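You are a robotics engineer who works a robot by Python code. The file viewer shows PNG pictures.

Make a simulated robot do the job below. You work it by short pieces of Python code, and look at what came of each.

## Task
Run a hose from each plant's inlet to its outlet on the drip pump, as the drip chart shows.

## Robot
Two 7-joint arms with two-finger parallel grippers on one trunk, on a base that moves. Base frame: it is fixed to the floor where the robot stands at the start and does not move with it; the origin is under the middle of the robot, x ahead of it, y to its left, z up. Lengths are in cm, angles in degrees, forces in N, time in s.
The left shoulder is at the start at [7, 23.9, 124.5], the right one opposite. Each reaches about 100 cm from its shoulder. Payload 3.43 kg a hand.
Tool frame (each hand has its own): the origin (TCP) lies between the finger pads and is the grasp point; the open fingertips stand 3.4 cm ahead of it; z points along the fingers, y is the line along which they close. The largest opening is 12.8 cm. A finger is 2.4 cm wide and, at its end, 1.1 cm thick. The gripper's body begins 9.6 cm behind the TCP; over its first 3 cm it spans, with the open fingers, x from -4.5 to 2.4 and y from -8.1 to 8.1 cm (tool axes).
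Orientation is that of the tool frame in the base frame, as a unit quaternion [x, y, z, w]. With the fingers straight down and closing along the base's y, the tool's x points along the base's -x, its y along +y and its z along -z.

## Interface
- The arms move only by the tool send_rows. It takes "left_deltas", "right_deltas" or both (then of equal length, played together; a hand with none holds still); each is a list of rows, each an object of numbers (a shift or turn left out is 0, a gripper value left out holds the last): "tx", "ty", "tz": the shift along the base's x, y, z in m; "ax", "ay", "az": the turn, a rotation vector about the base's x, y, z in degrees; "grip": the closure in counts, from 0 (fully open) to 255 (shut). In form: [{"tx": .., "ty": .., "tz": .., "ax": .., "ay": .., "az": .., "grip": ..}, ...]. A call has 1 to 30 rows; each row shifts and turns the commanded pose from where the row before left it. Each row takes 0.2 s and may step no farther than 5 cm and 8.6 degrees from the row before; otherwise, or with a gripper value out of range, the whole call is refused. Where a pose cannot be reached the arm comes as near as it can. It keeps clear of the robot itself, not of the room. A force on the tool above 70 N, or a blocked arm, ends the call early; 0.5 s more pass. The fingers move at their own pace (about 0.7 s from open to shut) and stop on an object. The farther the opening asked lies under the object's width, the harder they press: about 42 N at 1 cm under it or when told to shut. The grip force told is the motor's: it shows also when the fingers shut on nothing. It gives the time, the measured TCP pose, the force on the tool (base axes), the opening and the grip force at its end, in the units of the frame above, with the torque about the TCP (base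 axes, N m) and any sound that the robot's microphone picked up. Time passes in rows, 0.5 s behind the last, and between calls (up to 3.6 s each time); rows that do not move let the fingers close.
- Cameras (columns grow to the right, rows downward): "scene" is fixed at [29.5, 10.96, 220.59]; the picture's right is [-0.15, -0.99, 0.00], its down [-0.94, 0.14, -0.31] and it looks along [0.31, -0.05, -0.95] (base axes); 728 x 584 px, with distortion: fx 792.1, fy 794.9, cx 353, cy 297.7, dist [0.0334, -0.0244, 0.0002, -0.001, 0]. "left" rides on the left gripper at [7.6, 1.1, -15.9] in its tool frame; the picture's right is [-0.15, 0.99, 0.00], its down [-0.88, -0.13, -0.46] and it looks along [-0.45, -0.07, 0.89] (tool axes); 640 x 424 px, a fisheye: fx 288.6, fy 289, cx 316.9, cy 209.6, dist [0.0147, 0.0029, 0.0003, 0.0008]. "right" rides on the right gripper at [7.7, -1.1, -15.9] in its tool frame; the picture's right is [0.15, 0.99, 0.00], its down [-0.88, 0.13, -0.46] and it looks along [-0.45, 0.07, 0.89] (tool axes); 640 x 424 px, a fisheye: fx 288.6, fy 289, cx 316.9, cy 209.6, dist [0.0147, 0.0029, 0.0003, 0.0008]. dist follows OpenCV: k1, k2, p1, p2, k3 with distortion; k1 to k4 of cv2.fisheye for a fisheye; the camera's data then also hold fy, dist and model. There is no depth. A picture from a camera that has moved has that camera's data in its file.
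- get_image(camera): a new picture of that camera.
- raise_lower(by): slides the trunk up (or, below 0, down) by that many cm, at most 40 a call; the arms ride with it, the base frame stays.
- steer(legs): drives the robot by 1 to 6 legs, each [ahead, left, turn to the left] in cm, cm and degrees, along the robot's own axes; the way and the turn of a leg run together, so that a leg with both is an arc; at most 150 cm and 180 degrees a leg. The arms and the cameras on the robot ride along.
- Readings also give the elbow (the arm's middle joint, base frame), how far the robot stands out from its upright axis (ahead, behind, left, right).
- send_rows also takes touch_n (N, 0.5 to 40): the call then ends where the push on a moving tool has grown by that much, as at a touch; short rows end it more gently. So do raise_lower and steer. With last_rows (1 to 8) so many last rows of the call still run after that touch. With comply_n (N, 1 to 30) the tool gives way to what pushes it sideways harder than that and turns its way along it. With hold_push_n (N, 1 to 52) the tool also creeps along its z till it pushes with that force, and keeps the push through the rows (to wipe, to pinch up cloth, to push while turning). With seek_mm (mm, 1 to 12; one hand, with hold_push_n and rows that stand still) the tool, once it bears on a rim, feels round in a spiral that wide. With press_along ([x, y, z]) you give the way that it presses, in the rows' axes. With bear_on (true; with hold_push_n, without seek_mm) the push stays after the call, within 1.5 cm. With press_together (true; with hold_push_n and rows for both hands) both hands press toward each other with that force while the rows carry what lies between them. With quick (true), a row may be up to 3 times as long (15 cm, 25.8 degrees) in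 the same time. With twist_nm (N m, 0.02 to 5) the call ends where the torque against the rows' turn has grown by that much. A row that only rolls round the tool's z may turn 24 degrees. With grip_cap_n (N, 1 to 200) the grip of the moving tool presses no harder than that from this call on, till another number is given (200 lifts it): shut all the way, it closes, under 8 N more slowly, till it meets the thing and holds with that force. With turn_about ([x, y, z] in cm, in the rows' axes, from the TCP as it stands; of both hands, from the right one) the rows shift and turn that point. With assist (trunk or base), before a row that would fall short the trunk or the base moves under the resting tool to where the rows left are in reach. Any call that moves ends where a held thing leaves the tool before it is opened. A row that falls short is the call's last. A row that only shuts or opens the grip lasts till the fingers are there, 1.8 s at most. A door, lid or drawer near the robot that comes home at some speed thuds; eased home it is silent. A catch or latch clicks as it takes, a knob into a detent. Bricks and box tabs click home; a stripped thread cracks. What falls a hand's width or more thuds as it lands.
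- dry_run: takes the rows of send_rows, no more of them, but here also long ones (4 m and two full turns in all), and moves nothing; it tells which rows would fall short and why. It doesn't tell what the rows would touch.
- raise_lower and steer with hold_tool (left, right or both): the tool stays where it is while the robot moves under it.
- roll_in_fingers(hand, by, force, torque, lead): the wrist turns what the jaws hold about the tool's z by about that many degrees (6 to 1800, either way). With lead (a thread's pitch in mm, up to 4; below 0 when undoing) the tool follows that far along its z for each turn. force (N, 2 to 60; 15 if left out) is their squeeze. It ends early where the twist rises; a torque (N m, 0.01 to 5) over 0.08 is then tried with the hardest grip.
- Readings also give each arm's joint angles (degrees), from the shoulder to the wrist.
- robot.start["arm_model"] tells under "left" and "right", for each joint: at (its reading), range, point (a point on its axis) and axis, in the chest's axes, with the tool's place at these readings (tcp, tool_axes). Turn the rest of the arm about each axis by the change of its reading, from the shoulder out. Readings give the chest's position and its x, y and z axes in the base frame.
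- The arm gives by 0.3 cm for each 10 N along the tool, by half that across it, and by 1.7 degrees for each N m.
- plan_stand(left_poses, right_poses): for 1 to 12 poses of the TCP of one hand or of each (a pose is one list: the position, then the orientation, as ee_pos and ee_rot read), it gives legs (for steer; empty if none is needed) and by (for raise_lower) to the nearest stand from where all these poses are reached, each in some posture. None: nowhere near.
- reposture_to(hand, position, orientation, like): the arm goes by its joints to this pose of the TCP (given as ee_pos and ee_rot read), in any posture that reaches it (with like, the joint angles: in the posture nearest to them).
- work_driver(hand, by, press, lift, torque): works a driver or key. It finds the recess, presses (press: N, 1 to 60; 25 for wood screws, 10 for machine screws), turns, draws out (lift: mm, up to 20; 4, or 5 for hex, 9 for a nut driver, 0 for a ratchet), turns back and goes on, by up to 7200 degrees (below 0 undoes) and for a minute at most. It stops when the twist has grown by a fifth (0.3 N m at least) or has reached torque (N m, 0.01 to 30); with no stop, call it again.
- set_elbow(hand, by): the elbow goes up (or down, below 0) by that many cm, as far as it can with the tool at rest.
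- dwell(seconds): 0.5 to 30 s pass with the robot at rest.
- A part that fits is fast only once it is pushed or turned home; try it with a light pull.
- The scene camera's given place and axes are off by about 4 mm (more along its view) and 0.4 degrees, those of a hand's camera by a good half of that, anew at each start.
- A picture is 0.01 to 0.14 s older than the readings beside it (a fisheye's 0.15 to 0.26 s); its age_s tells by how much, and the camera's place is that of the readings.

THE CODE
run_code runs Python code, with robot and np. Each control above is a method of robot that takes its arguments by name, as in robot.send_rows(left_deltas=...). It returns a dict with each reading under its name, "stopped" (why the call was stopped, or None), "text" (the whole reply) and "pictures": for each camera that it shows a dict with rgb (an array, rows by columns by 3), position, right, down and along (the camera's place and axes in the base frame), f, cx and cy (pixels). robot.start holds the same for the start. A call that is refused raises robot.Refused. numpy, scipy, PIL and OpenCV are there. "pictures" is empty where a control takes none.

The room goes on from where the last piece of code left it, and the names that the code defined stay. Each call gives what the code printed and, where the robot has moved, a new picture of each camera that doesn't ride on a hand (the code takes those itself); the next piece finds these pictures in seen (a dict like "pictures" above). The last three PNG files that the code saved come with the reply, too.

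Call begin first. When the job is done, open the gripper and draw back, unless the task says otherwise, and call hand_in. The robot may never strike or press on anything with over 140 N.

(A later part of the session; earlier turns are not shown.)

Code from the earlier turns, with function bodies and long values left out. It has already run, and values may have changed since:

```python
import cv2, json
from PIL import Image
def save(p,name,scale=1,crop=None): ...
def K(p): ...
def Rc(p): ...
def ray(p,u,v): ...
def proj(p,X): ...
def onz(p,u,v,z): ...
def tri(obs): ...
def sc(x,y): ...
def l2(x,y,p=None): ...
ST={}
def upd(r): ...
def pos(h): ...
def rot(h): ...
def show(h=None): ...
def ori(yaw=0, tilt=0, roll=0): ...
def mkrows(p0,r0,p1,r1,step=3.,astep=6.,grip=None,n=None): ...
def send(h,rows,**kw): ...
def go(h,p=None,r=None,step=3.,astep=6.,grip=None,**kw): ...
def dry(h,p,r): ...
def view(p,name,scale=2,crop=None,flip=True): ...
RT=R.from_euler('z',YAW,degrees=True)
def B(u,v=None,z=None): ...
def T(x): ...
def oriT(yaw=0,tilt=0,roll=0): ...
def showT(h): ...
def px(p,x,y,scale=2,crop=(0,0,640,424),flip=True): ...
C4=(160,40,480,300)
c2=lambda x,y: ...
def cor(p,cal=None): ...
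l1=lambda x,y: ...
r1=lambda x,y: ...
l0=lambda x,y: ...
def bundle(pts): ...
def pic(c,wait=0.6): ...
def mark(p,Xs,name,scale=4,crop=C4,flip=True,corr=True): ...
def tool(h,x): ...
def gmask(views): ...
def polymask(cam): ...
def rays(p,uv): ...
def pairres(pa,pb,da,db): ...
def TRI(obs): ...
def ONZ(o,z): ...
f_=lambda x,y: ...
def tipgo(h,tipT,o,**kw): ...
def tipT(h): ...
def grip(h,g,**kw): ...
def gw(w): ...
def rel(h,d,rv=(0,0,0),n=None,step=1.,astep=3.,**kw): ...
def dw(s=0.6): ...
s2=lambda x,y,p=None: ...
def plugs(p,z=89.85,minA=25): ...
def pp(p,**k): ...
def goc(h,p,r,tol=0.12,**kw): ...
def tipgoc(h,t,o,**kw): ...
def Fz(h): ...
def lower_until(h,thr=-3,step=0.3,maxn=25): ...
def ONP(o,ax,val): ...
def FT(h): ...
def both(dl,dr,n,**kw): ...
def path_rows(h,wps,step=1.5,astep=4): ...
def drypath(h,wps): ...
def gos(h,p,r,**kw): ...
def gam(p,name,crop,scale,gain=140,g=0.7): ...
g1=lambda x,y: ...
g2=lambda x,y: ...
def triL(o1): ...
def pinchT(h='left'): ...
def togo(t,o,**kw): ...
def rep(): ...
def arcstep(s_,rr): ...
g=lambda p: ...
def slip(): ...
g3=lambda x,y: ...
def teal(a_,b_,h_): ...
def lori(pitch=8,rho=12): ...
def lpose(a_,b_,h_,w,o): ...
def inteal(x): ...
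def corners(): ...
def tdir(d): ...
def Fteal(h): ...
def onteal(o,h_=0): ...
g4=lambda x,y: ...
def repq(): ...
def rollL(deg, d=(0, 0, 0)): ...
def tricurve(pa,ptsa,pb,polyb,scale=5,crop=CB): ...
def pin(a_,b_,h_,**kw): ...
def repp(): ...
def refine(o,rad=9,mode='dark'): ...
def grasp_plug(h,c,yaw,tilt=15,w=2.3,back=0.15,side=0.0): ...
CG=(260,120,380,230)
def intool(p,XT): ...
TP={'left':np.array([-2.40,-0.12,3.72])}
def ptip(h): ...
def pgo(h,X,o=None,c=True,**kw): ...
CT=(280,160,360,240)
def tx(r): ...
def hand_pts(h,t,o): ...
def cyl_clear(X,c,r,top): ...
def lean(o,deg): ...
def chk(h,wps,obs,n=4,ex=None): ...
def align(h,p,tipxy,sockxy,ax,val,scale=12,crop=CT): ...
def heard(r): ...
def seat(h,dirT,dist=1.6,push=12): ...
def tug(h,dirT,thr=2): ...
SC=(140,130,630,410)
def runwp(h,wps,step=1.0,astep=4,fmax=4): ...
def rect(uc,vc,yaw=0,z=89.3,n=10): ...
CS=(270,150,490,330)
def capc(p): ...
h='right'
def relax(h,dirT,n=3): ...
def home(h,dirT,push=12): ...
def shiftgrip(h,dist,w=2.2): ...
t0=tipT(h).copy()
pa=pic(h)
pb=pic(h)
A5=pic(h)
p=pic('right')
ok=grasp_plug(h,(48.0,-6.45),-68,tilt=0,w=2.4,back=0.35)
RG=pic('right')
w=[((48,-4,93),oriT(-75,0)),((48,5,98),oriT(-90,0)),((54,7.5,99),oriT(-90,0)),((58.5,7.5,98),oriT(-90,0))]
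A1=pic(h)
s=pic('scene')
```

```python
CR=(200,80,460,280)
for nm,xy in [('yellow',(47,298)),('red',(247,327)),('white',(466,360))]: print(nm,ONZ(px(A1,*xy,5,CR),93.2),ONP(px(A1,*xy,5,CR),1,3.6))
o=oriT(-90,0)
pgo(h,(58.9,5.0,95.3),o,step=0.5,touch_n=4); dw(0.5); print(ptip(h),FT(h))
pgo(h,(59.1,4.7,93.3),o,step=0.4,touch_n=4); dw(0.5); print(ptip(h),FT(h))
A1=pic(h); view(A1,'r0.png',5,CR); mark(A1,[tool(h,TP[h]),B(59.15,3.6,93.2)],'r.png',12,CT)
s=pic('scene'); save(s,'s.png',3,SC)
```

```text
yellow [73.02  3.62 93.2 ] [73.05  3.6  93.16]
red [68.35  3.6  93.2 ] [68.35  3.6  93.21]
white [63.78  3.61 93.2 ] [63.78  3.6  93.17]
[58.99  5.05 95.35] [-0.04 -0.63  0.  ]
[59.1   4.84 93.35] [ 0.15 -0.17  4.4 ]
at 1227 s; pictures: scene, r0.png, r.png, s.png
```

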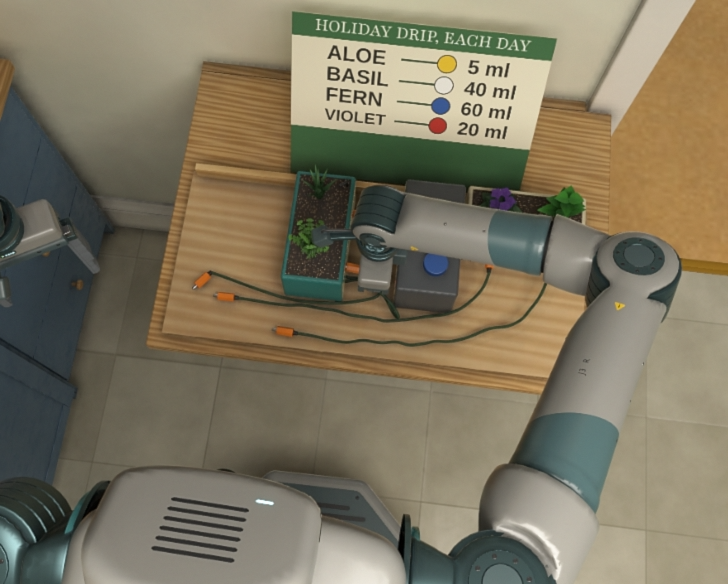

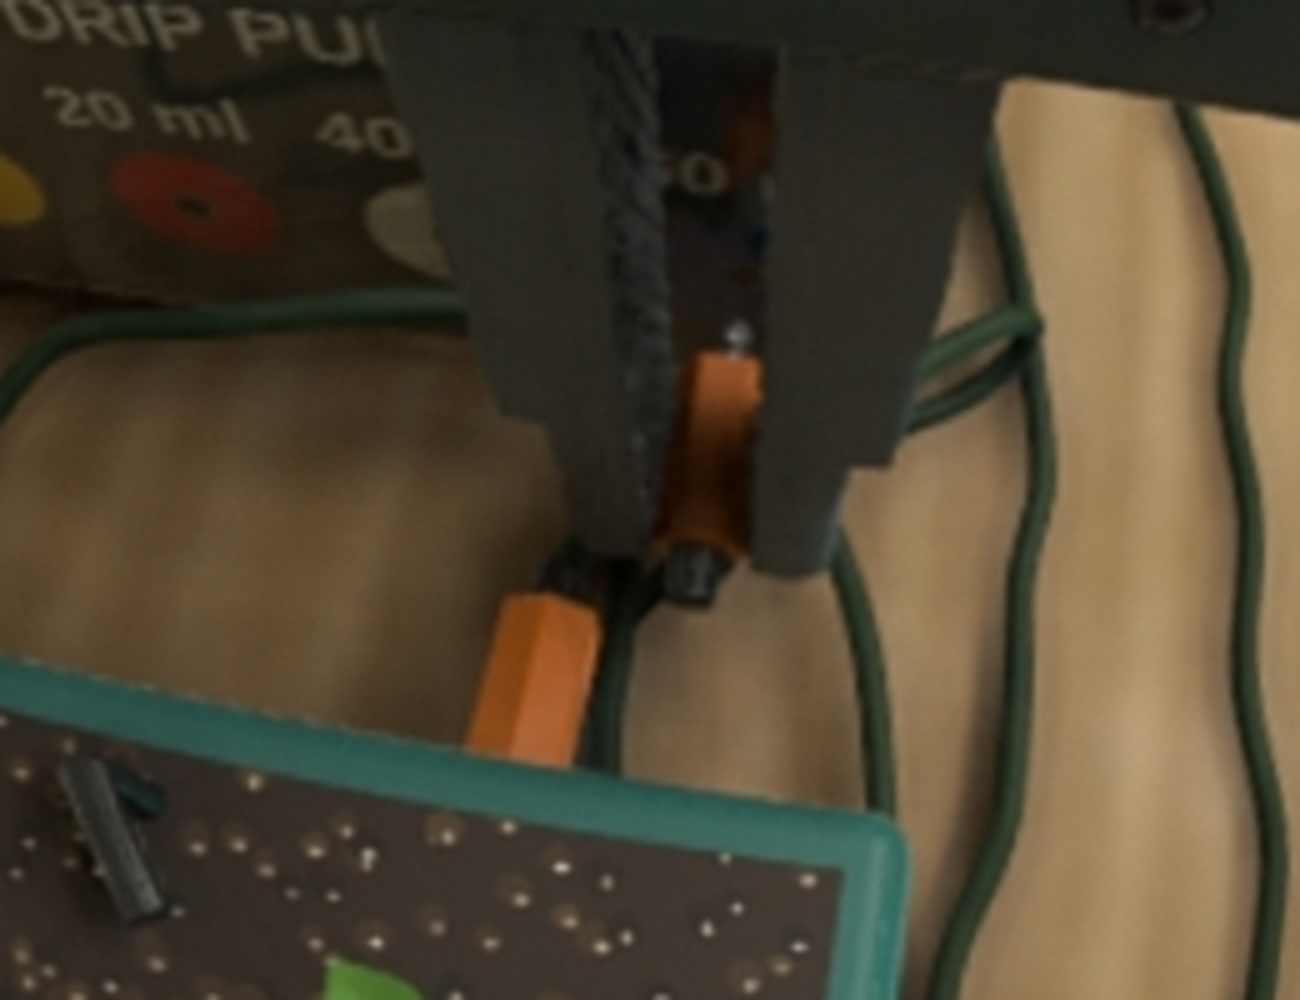

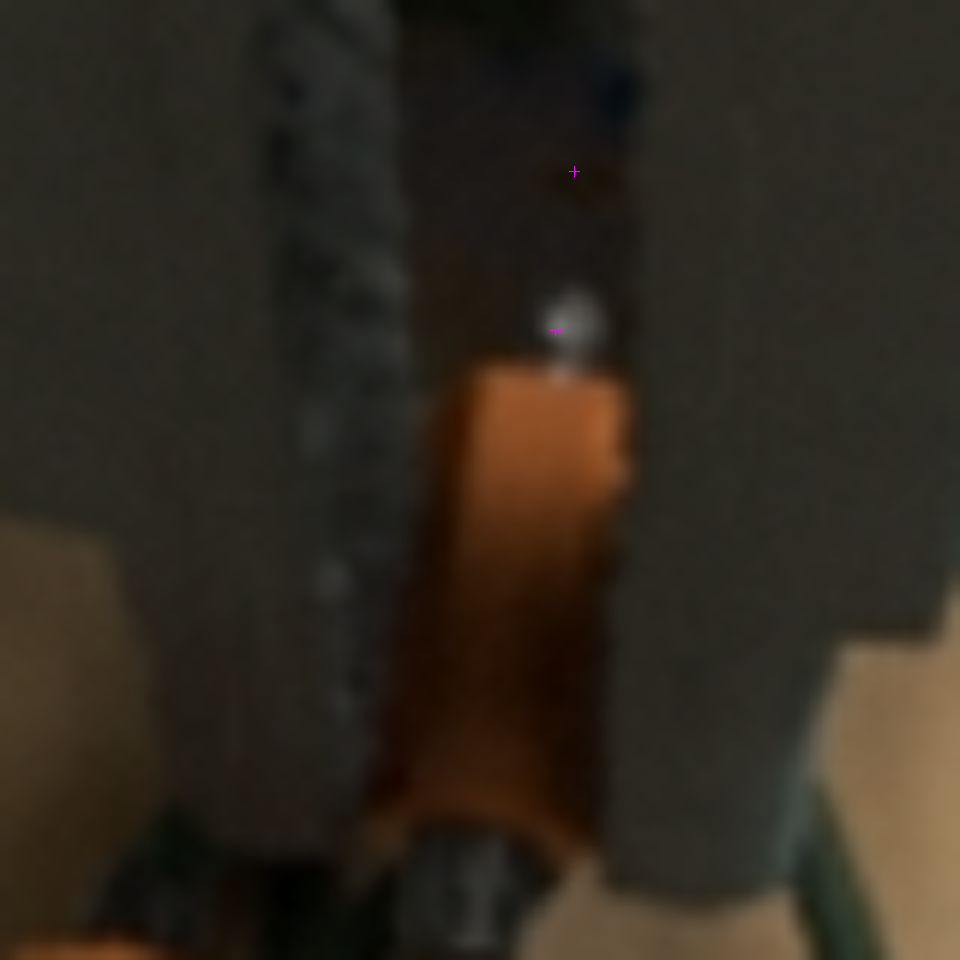

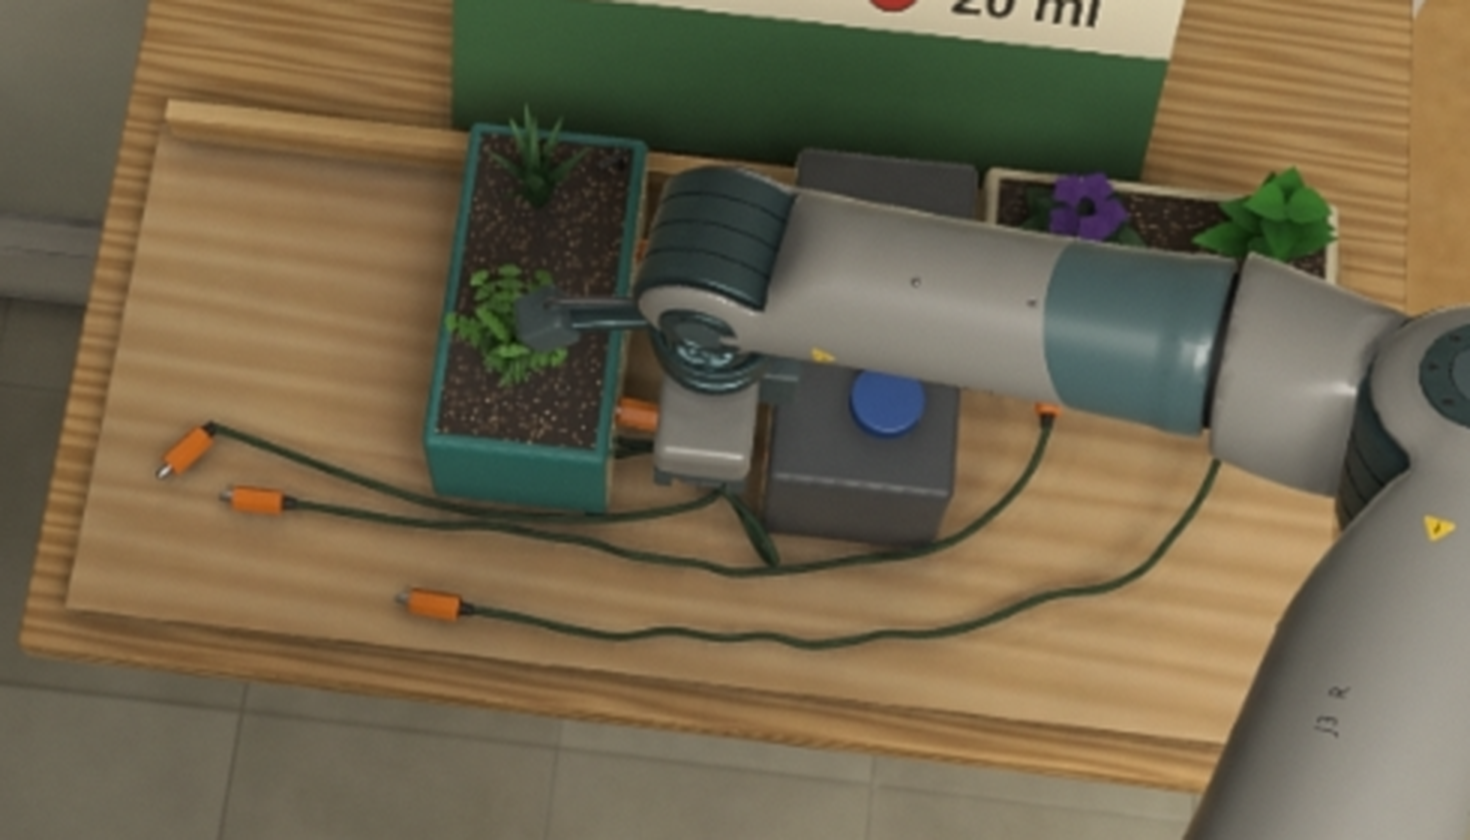

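```python
d=align(h,A1,(572,322),(585,180),1,3.6)
r=rel(h,(0.04,-1.5,0),step=0.15,touch_n=4); dw(0.5); print(ptip(h),FT(h),heard(r))
A2=pic(h); gam(A2,'r.png',CT,12,gain=90); view(A2,'r0.png',5,CR)
```

```text
tip [59.01  4.76 93.34] sock [59.08  3.6  93.12] d [ 0.07 -1.16 -0.22]
stopped: stopped in row 11 (right hand): the force on the tool changed by as much as was asked; the commanded pose now lies on the row's line, as far along as the tool got
[59.15  3.77 93.37] [1.22 1.26 2.3 ] []
at 1231 s; pictures: scene, r.png, r0.png
```

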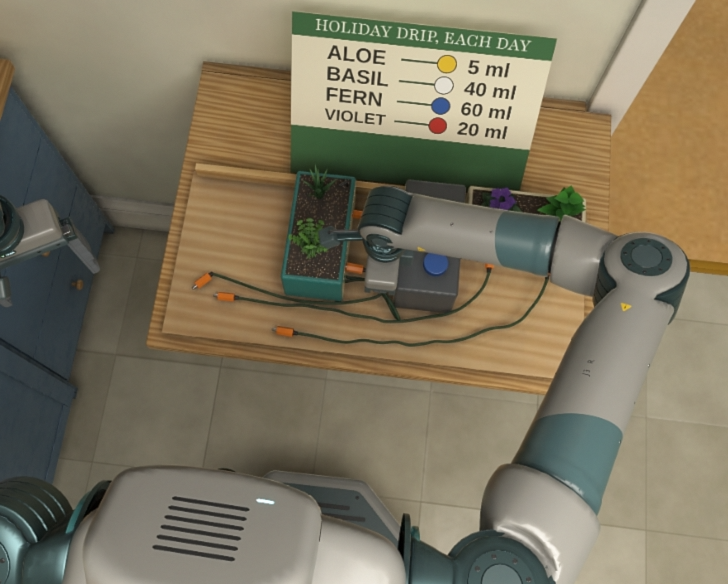

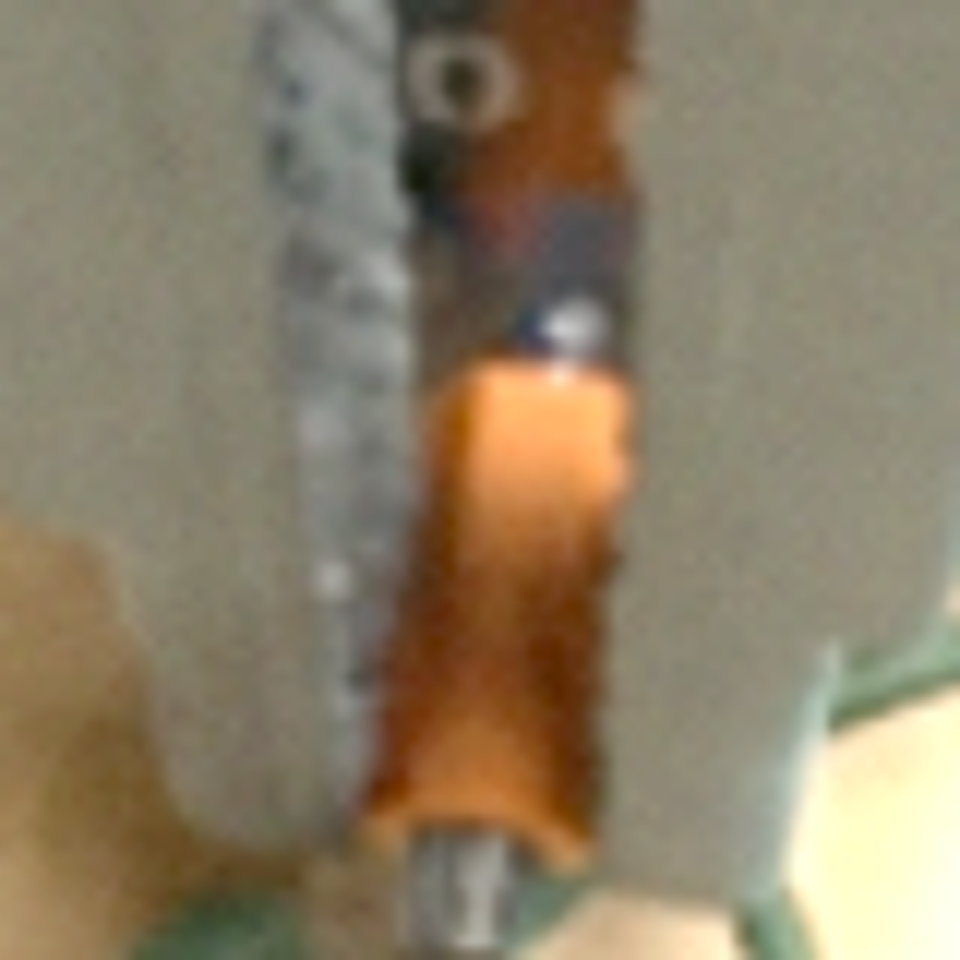

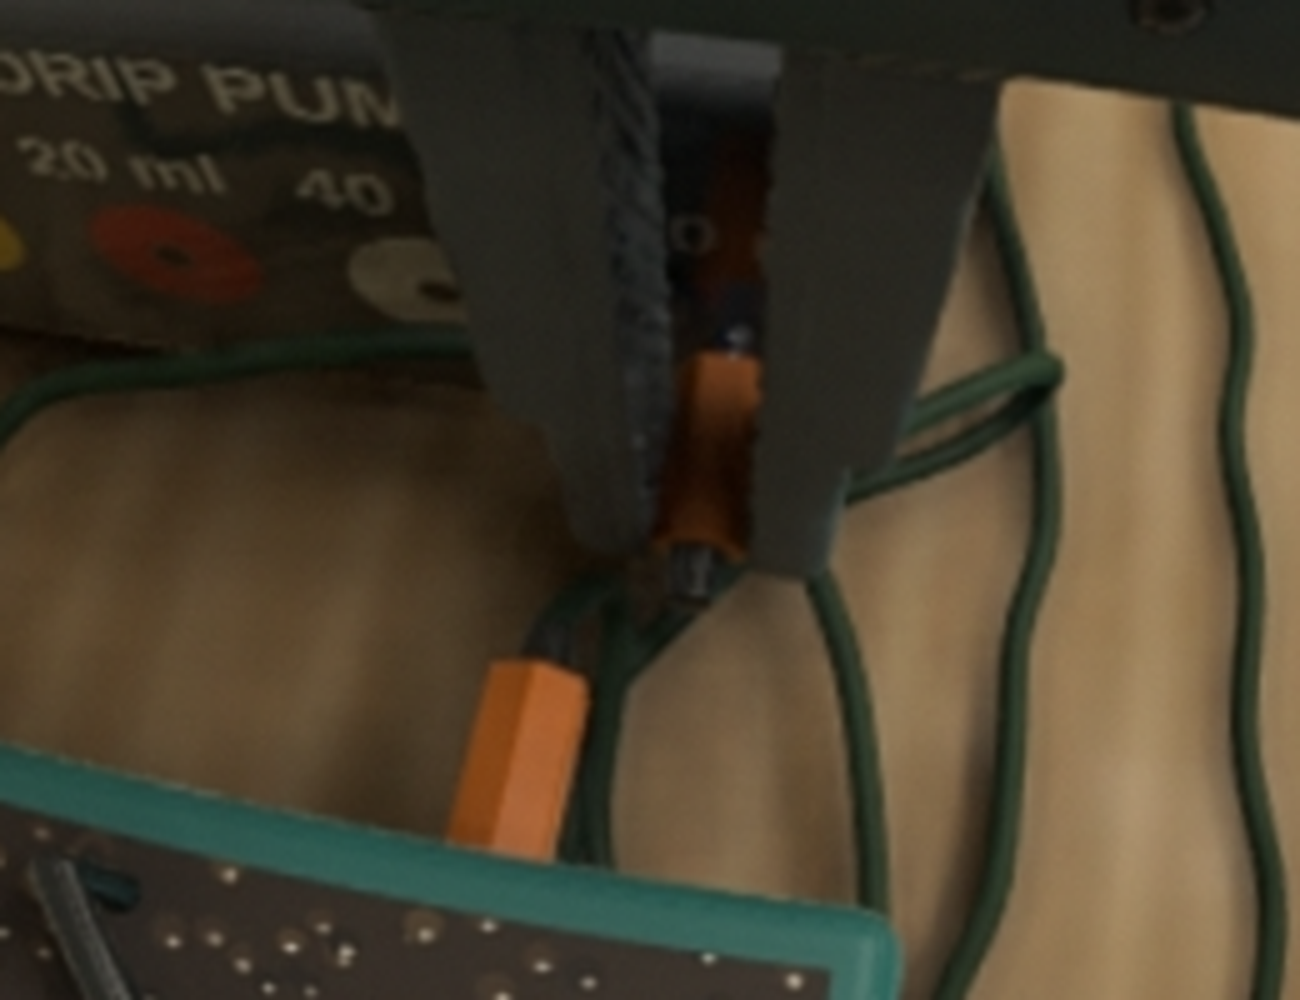

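```python
def seek(h,dirT,push=10):
    r=upd(robot.send_rows(**{h+'_deltas':[{}]*5},hold_push_n=push,seek_mm=3,press_along=[float(x) for x in RT.apply(np.array(dirT,float))])); tx(r); dw(0.5); print(ptip(h),FT(h))
seek(h,(0,-1,0),10)
A3=pic(h); gam(A3,'r.png',CT,12,gain=90); view(A3,'r0.png',5,CR)
s=pic('scene'); save(s,'s.png',3,SC)
```

```text
time_s: 1236.3
the right tool went since the first touch: [-0.46, -1.55, 0.22]
stopped in row 5 (right hand): it sank and bears again, or is held from two sides; the commanded pose is now the measured one
[58.92  2.3  93.25] [ 0.67  0.59 -1.  ]
at 1238 s; pictures: scene, r.png, r0.png, s.png
```

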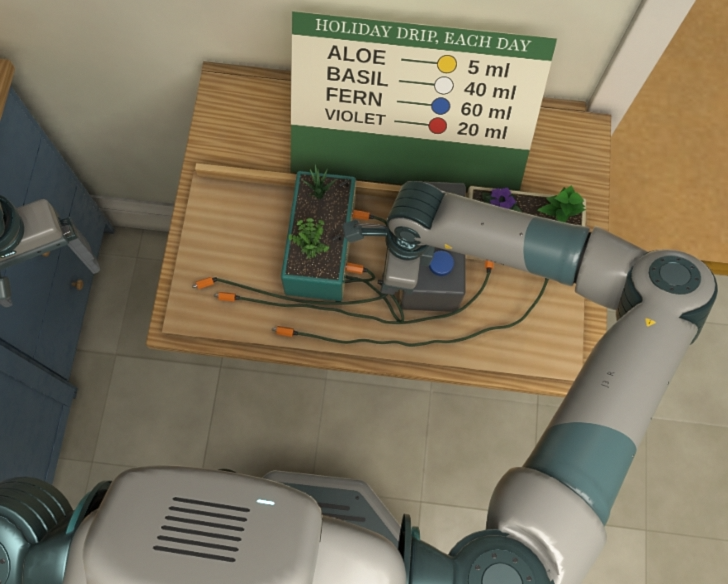

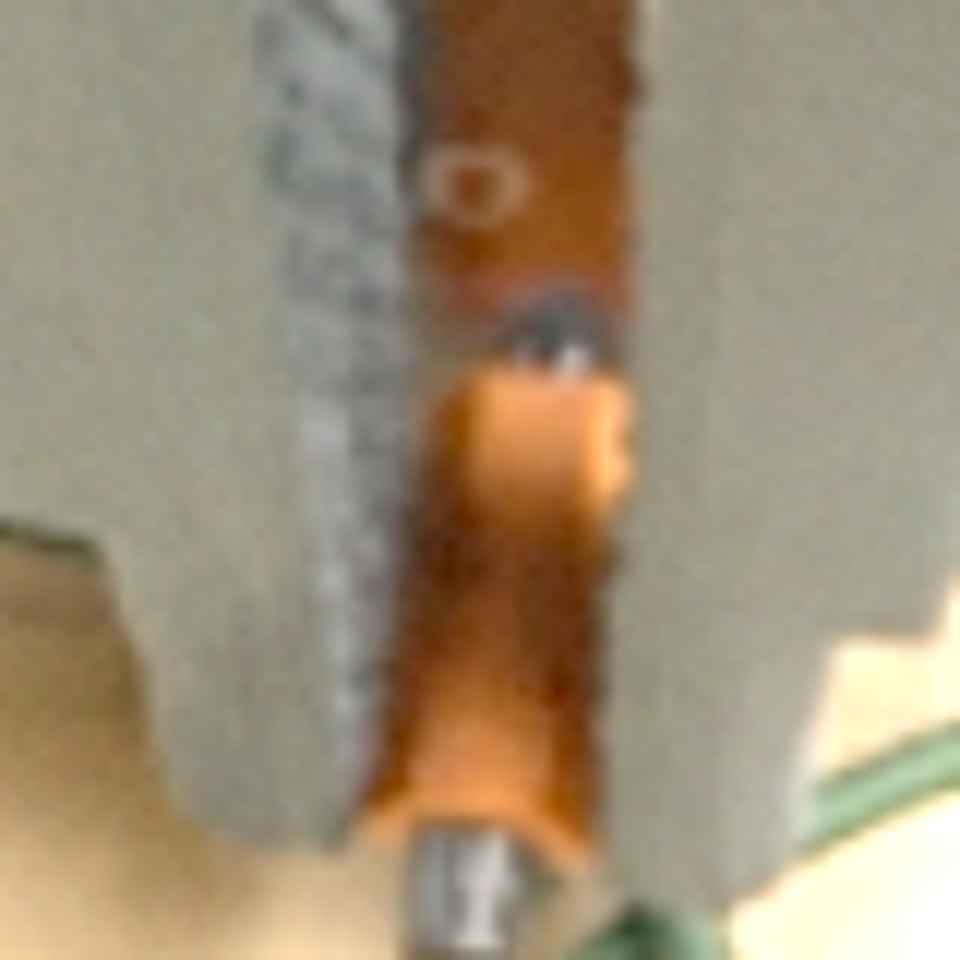

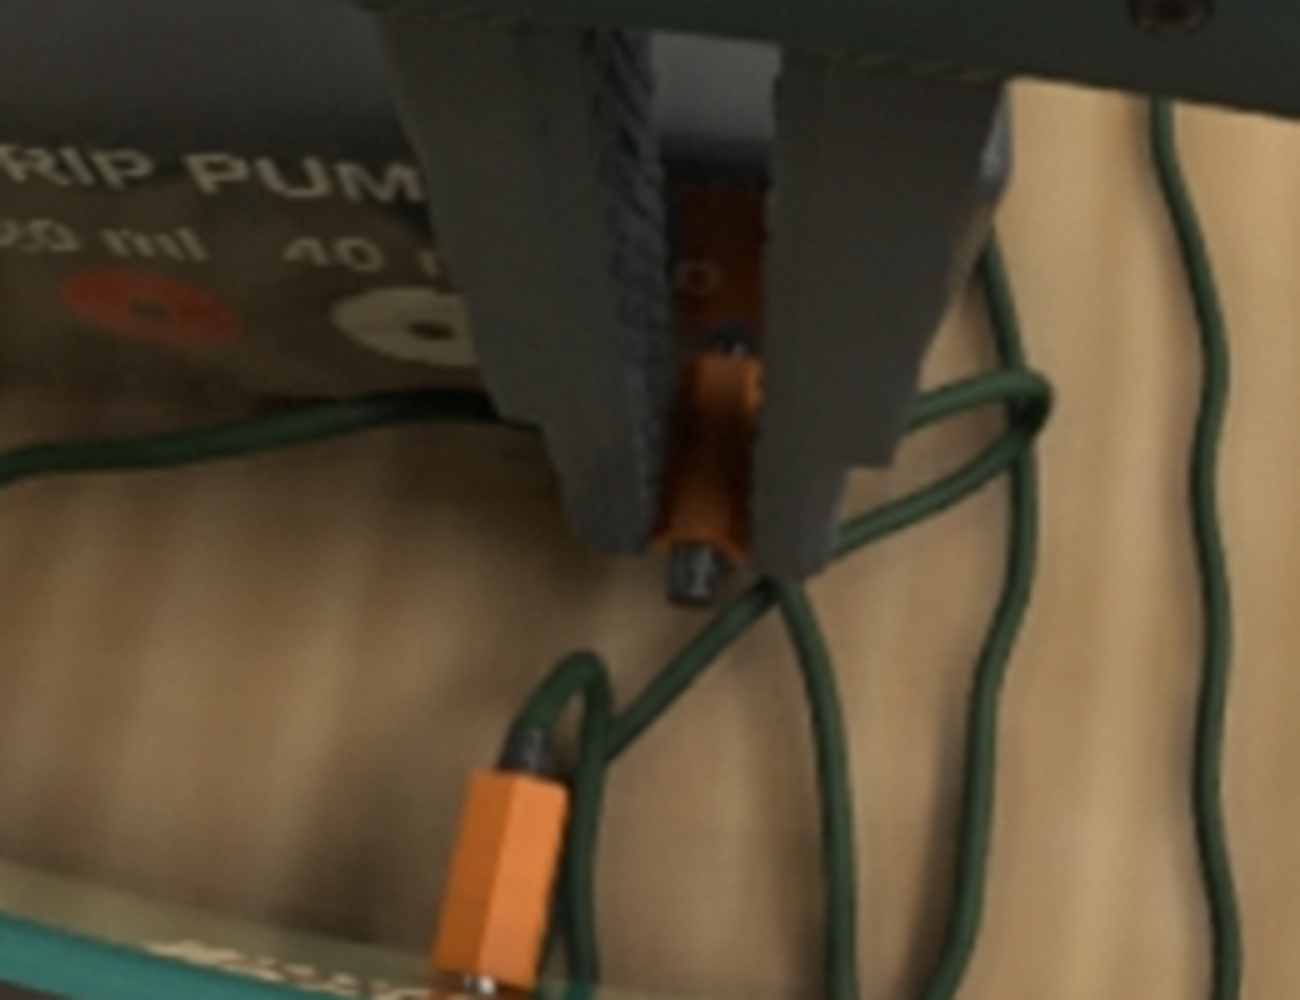

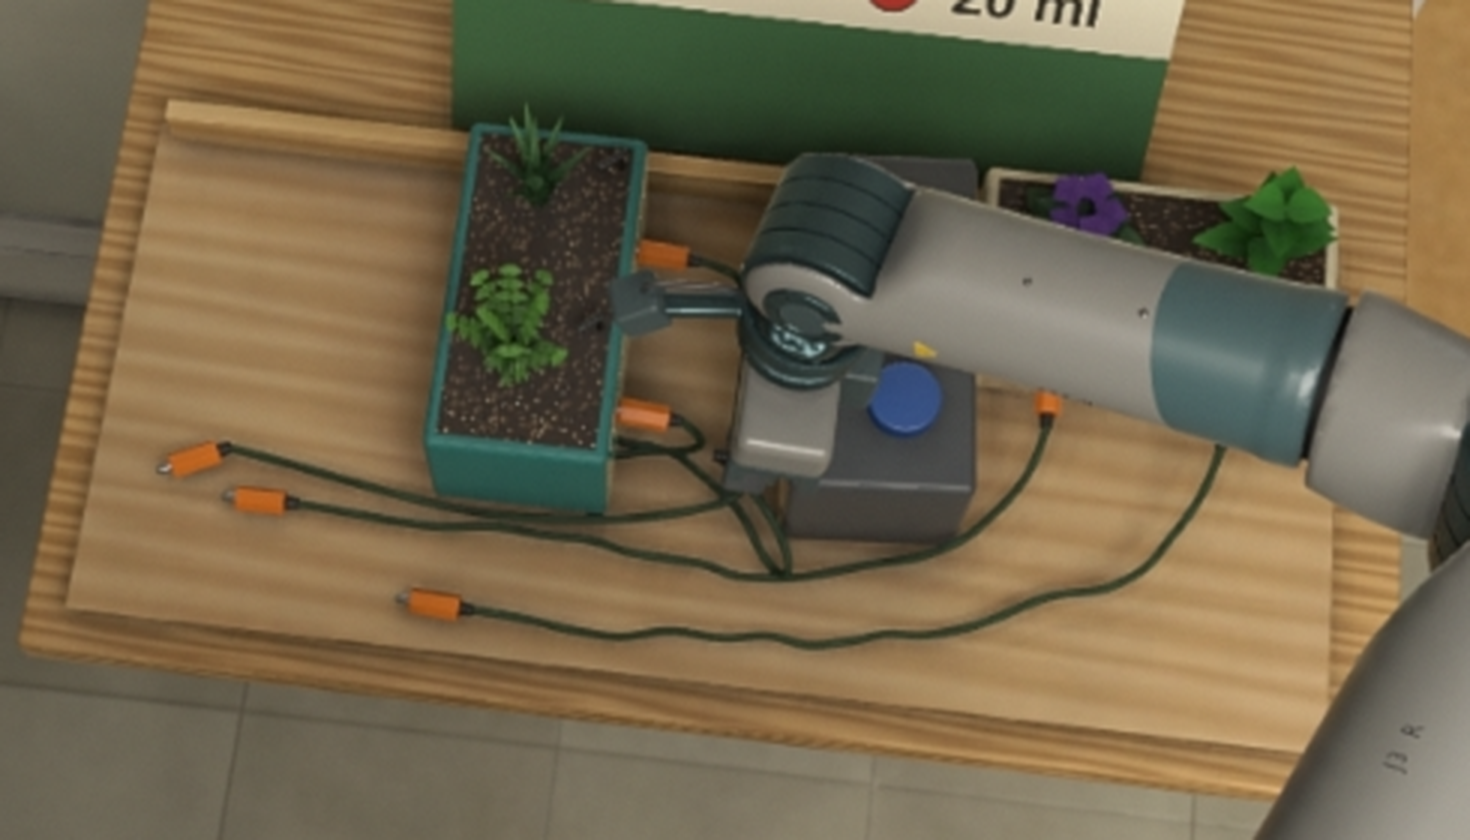

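```python
showT(h)
for nm,xy in [('red',(150,310)),('white',(430,329))]: print(nm,ONZ(px(A3,*xy,5,CR),93.2))
print('cap now',ONZ(px(s,905,398,3,SC,False),99.3),'before',ONZ(px(s,887,398,3,SC,False),99.3))
for xy in [(790,482),(974,486),(975,159)]: print(ONZ(px(s,*xy,3,SC,False),98.2))
save(s,'s.png',6,CS)
```

```text
right T [58.99  4.41 96.51] z [-0.05  0.1  -0.99] x [0.03 0.99 0.1 ] F [-0.69  0.64  0.1 ] Tq [-0.05 -0.04  0.  ] w 1.33 gf 41.6 
   q [75.0, 33.6, -97.7, 105.3, -102.1, 73.3, -15.4] elbT [ 47.87 -28.46 127.87] 
red [68.12  3.23 93.2 ]
white [63.58  2.9  93.2 ]
cap now [61.33 -3.28 99.3 ] before [61.22 -2.31 99.3 ]
[56.23  2.46 98.2 ]
[57.11 -7.47 98.2 ]
[76.53 -6.22 98.2 ]
at 1238 s; pictures: s.png
```

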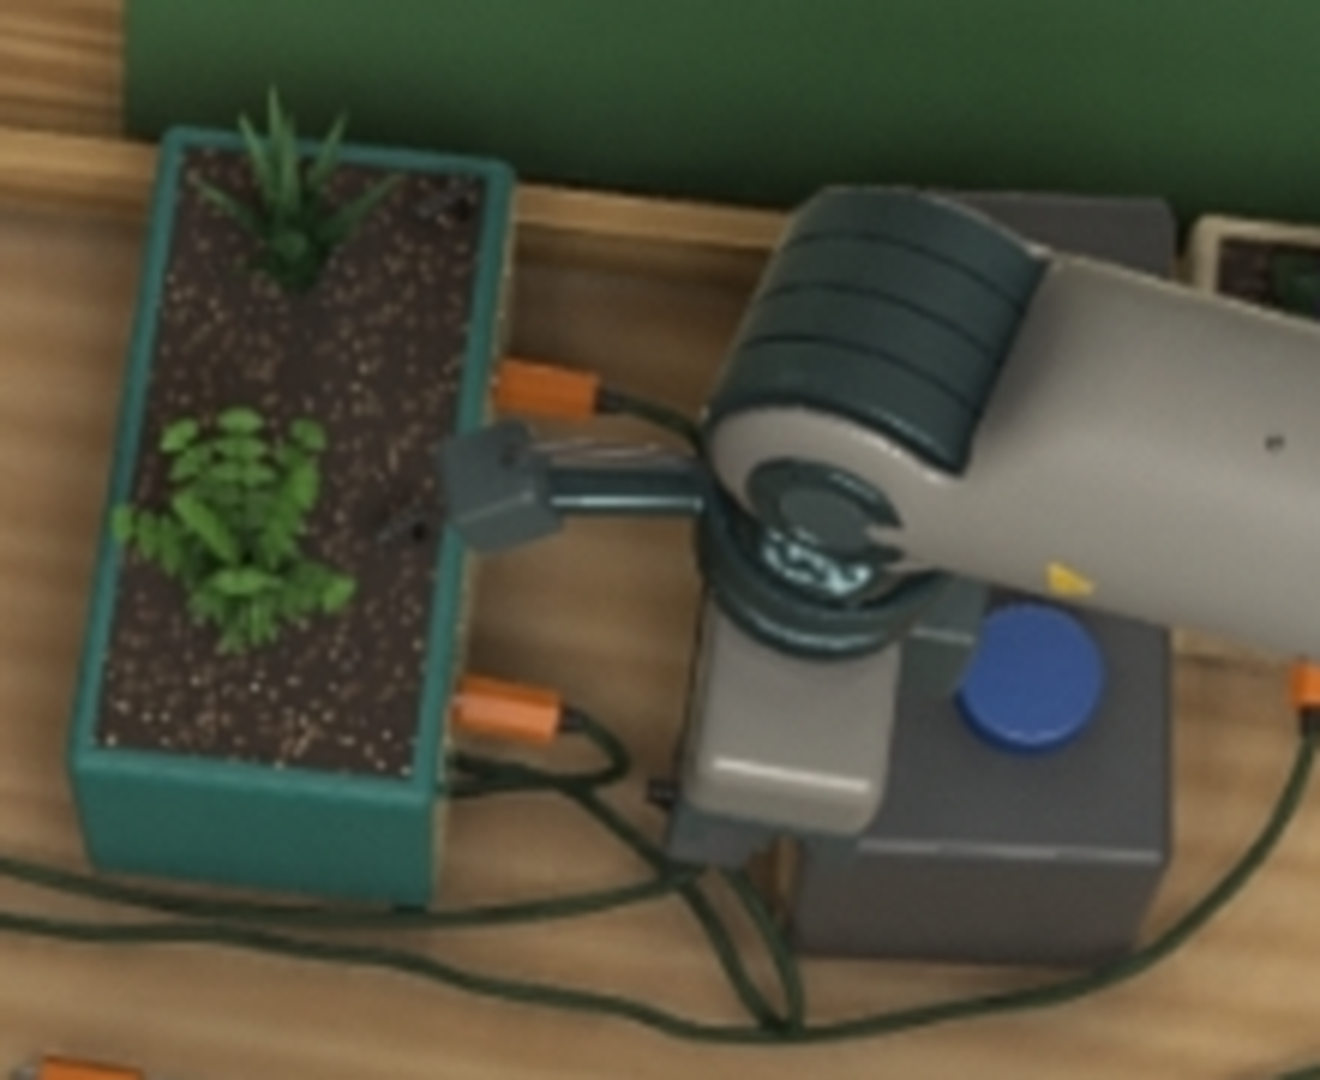

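```python
view(A3,'r0.png',12,(320,50,410,140)); view(A2,'r1.png',12,(320,70,410,160))
```

```text
at 1238 s; pictures: r0.png, r1.png
```

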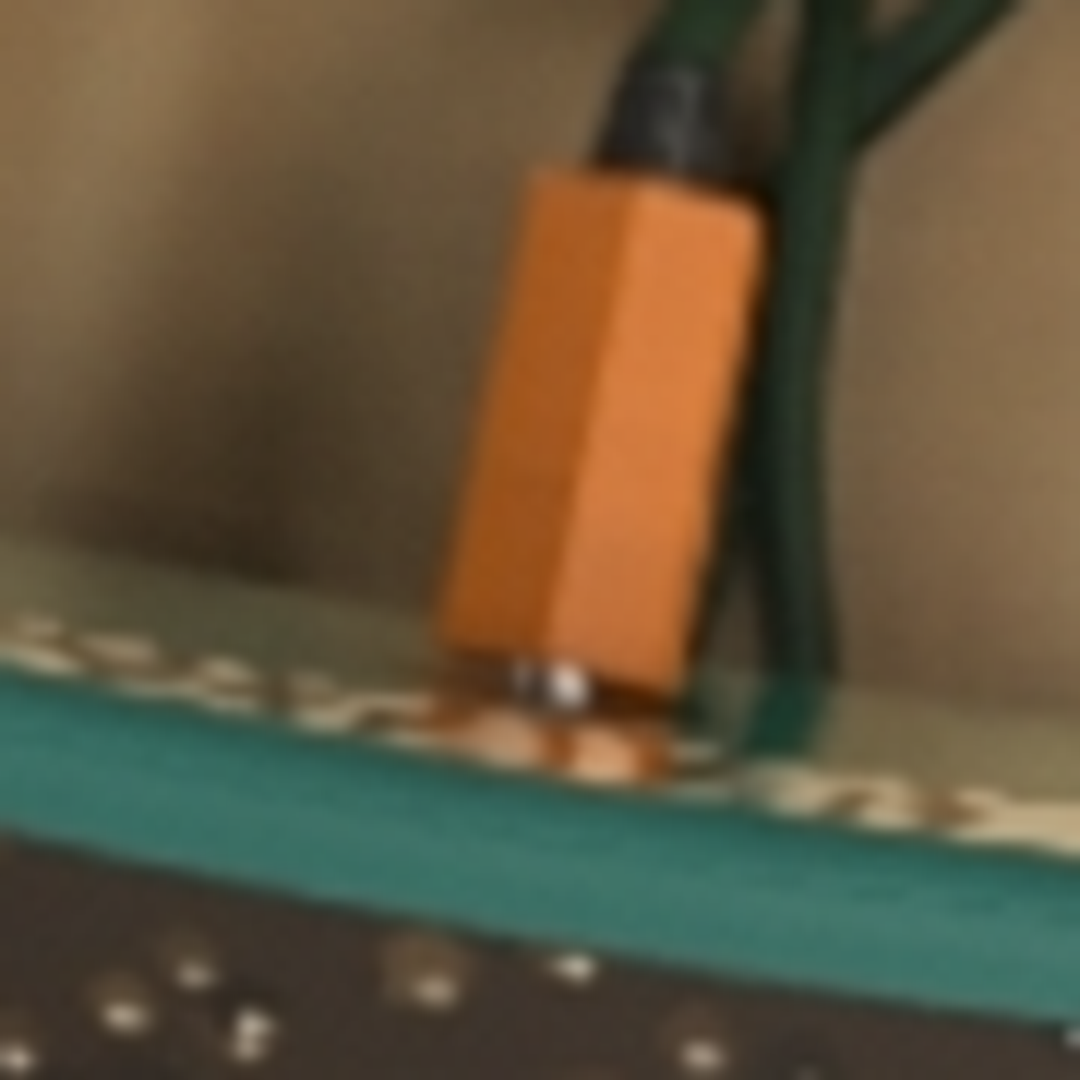

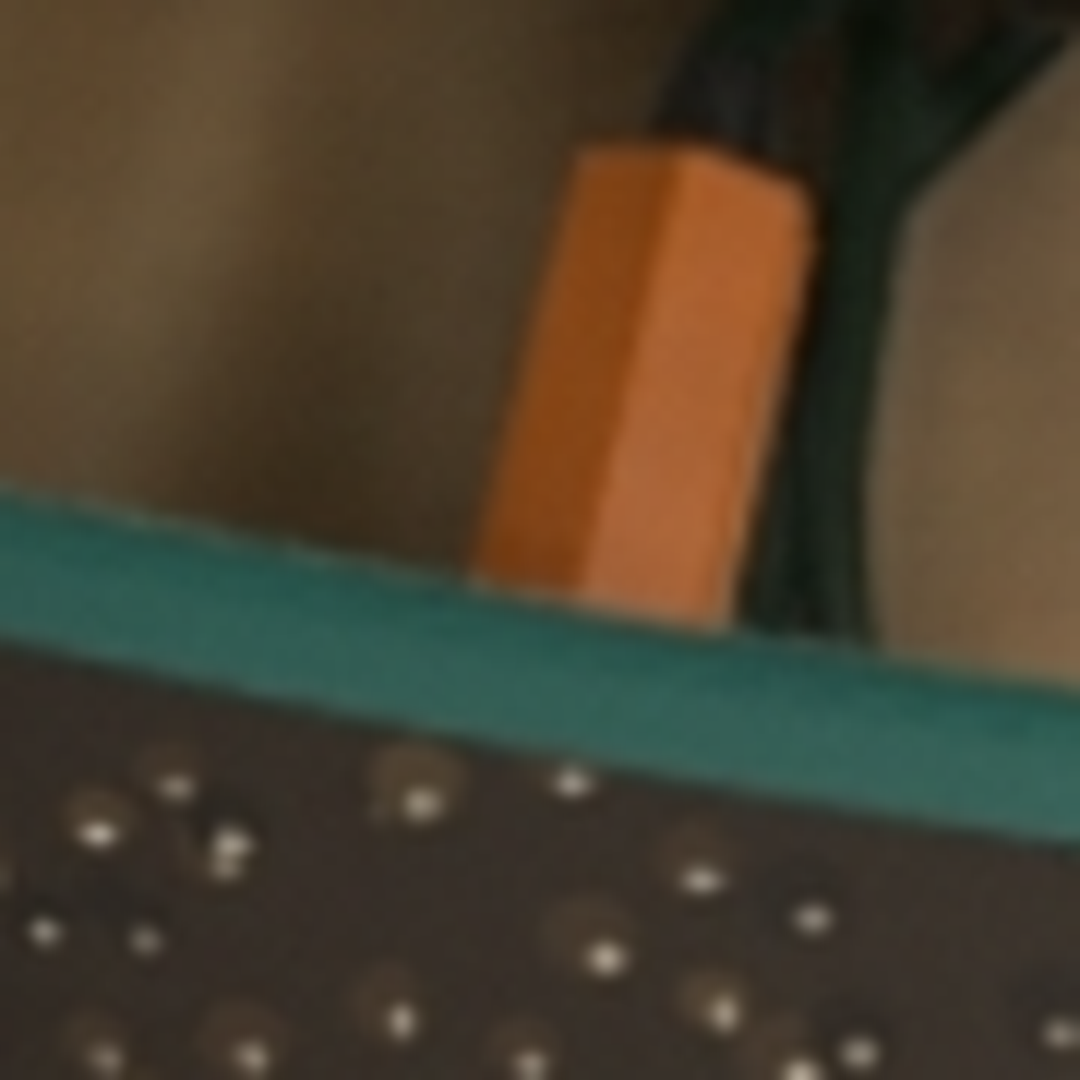

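```python
X0=ptip(h).copy(); print(X0)
pgo(h,X0+[0,0.05,0],oriT(-86,2),c=False,step=0.3,astep=1.2); dw(0.5); print(ptip(h),FT(h)); showT(h)
D=np.array([np.sin(np.radians(4)),-np.cos(np.radians(4)),0])
relax(h,D)
def feed(h,D,n=14,fmax=11):
    for i in range(n):
        f=FT(h); fl=f-D*(f@D); corr=np.clip(fl*0.015,-0.06,0.06) if np.linalg.norm(fl)>1.8 else np.zeros(3)
        r=rel(h,0.1*D+corr,n=1); hh=heard(r); r=dw(0.5); hh+=heard(r); print(ptip(h),FT(h),hh)
        if hh or -FT(h)@D>fmax: return hh
feed(h,D,10)
A3=pic(h); gam(A3,'r.png',CT,12,gain=90); view(A3,'r0.png',5,CR)
```

```text
[58.91  2.29 93.26]
[58.86  2.52 93.49] [-1.13 -0.82  1.4 ]
right T [58.54  5.03 96.43] z [ 0.   -0.03 -1.  ] x [-0.07  1.   -0.03] F [-1.13 -0.82  1.4 ] Tq [ 0.02  0.01 -0.07] w 1.33 gf 42.1 
   q [76.8, 29.4, -101.2, 106.5, -107.1, 78.6, -13.5] elbT [ 49.62 -25.9  128.75] 
relaxed [-0.33  0.84 -0.6 ]
[58.87  2.51 93.5 ] [ 1.26  3.03 -0.1 ] []
[58.86  2.51 93.5 ] [ 1.53  5.9  -1.8 ] []
[58.86  2.52 93.5 ] [ 1.73  8.23 -1.5 ] []
[58.86  2.51 93.5 ] [-0.17  9.89 -1.4 ] []
[58.92  2.37 93.28] [-0.82 11.17 -2.7 ] []
at 1247 s; pictures: scene, r.png, r0.png
```

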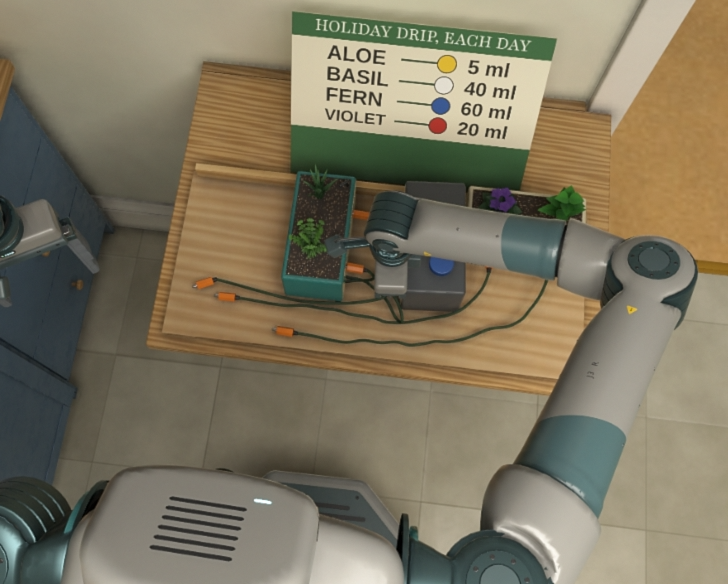

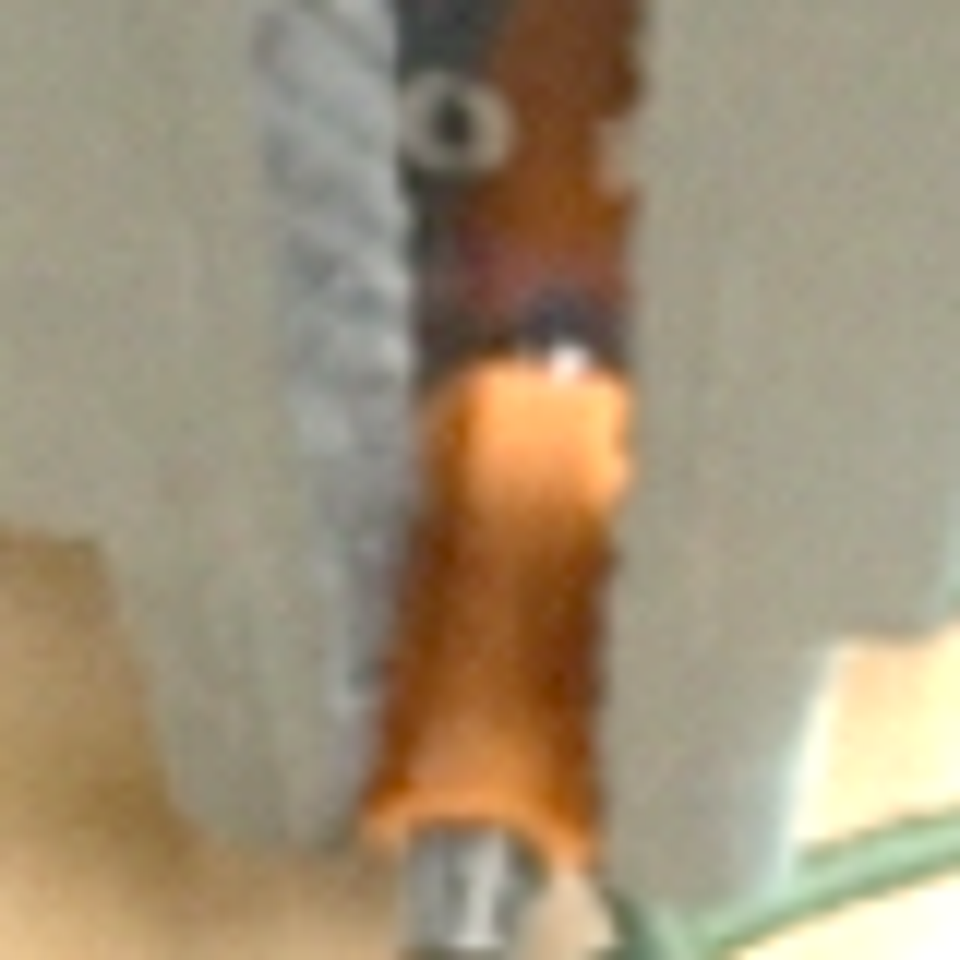

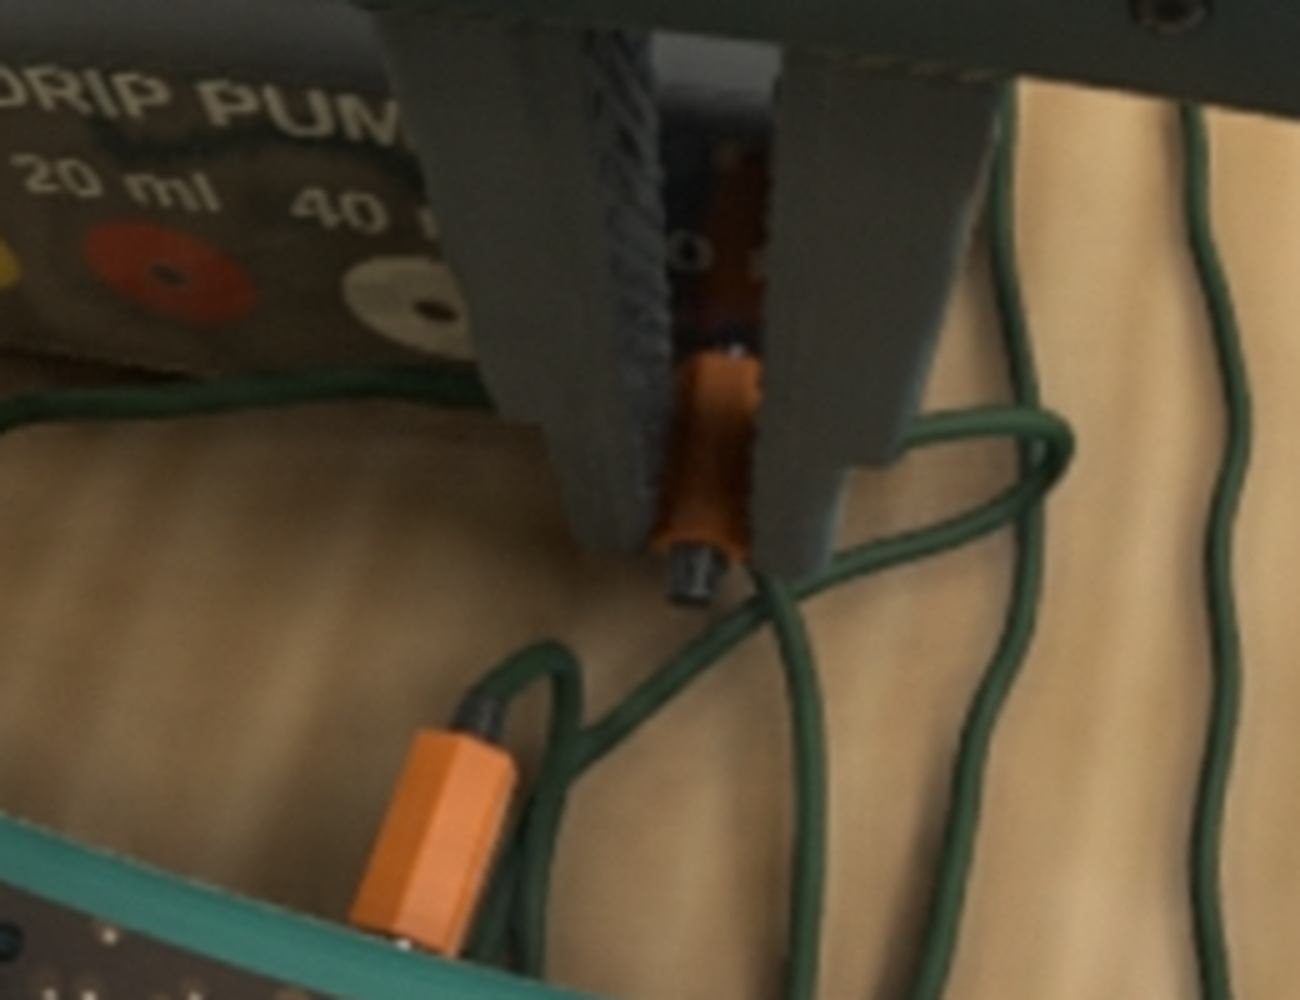

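```python
rel(h,-0.4*D,n=2); dw(0.5); print(ptip(h),FT(h))
wl=[((42,30,108),oriT(0,25)),((46,10,98),oriT(0,50)),((50,3.5,94),oriT(0,55))]
print(drypath('left',wl))
```

```text
[58.92  2.35 93.27] [-0.94  1.2   1.5 ]
left hand would fall short: row 1, 2, 3, 4, 5 (row 1: joint 4 at its end (1 is at the shoulder); short by 5.9 cm and 9.0 degrees; another posture of the arm reaches the last pose; with assist the robot looks for a place from which the rows are in reach)
at 1248 s; pictures: scene
```

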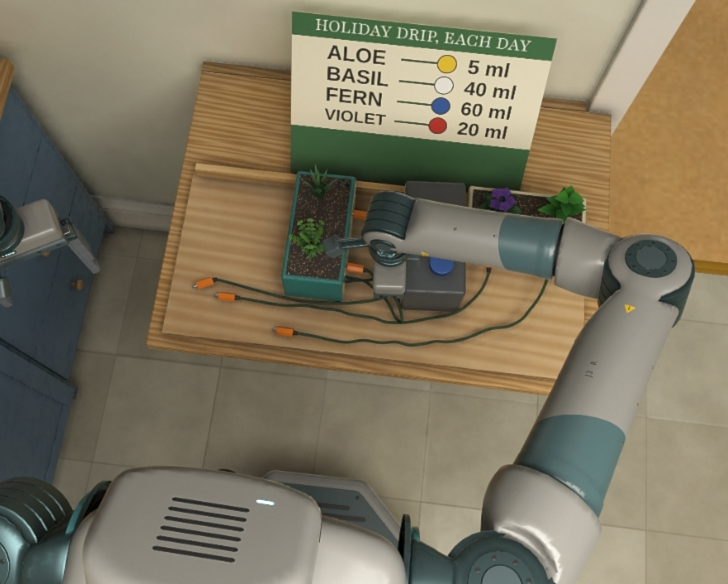

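```python
for wl in ([((50,40,102),oriT(10,0)),((46,24,96),oriT(0,8)),((47,13,94),oriT(0,35)),((49,3,93),oriT(0,50))],
           [((50,40,102),oriT(10,0)),((46,24,96),oriT(0,8)),((47,13,94),oriT(0,30)),((47,3,93),oriT(0,42))]):
    print(drypath('left',wl))
print(T(ST['left_elbow']),T(ST['right_elbow']))
```

```text
every row is in reach
every row is in reach
[ 26.96  80.26 143.01] [ 49.68 -25.92 128.66]
at 1248 s; pictures: scene
```

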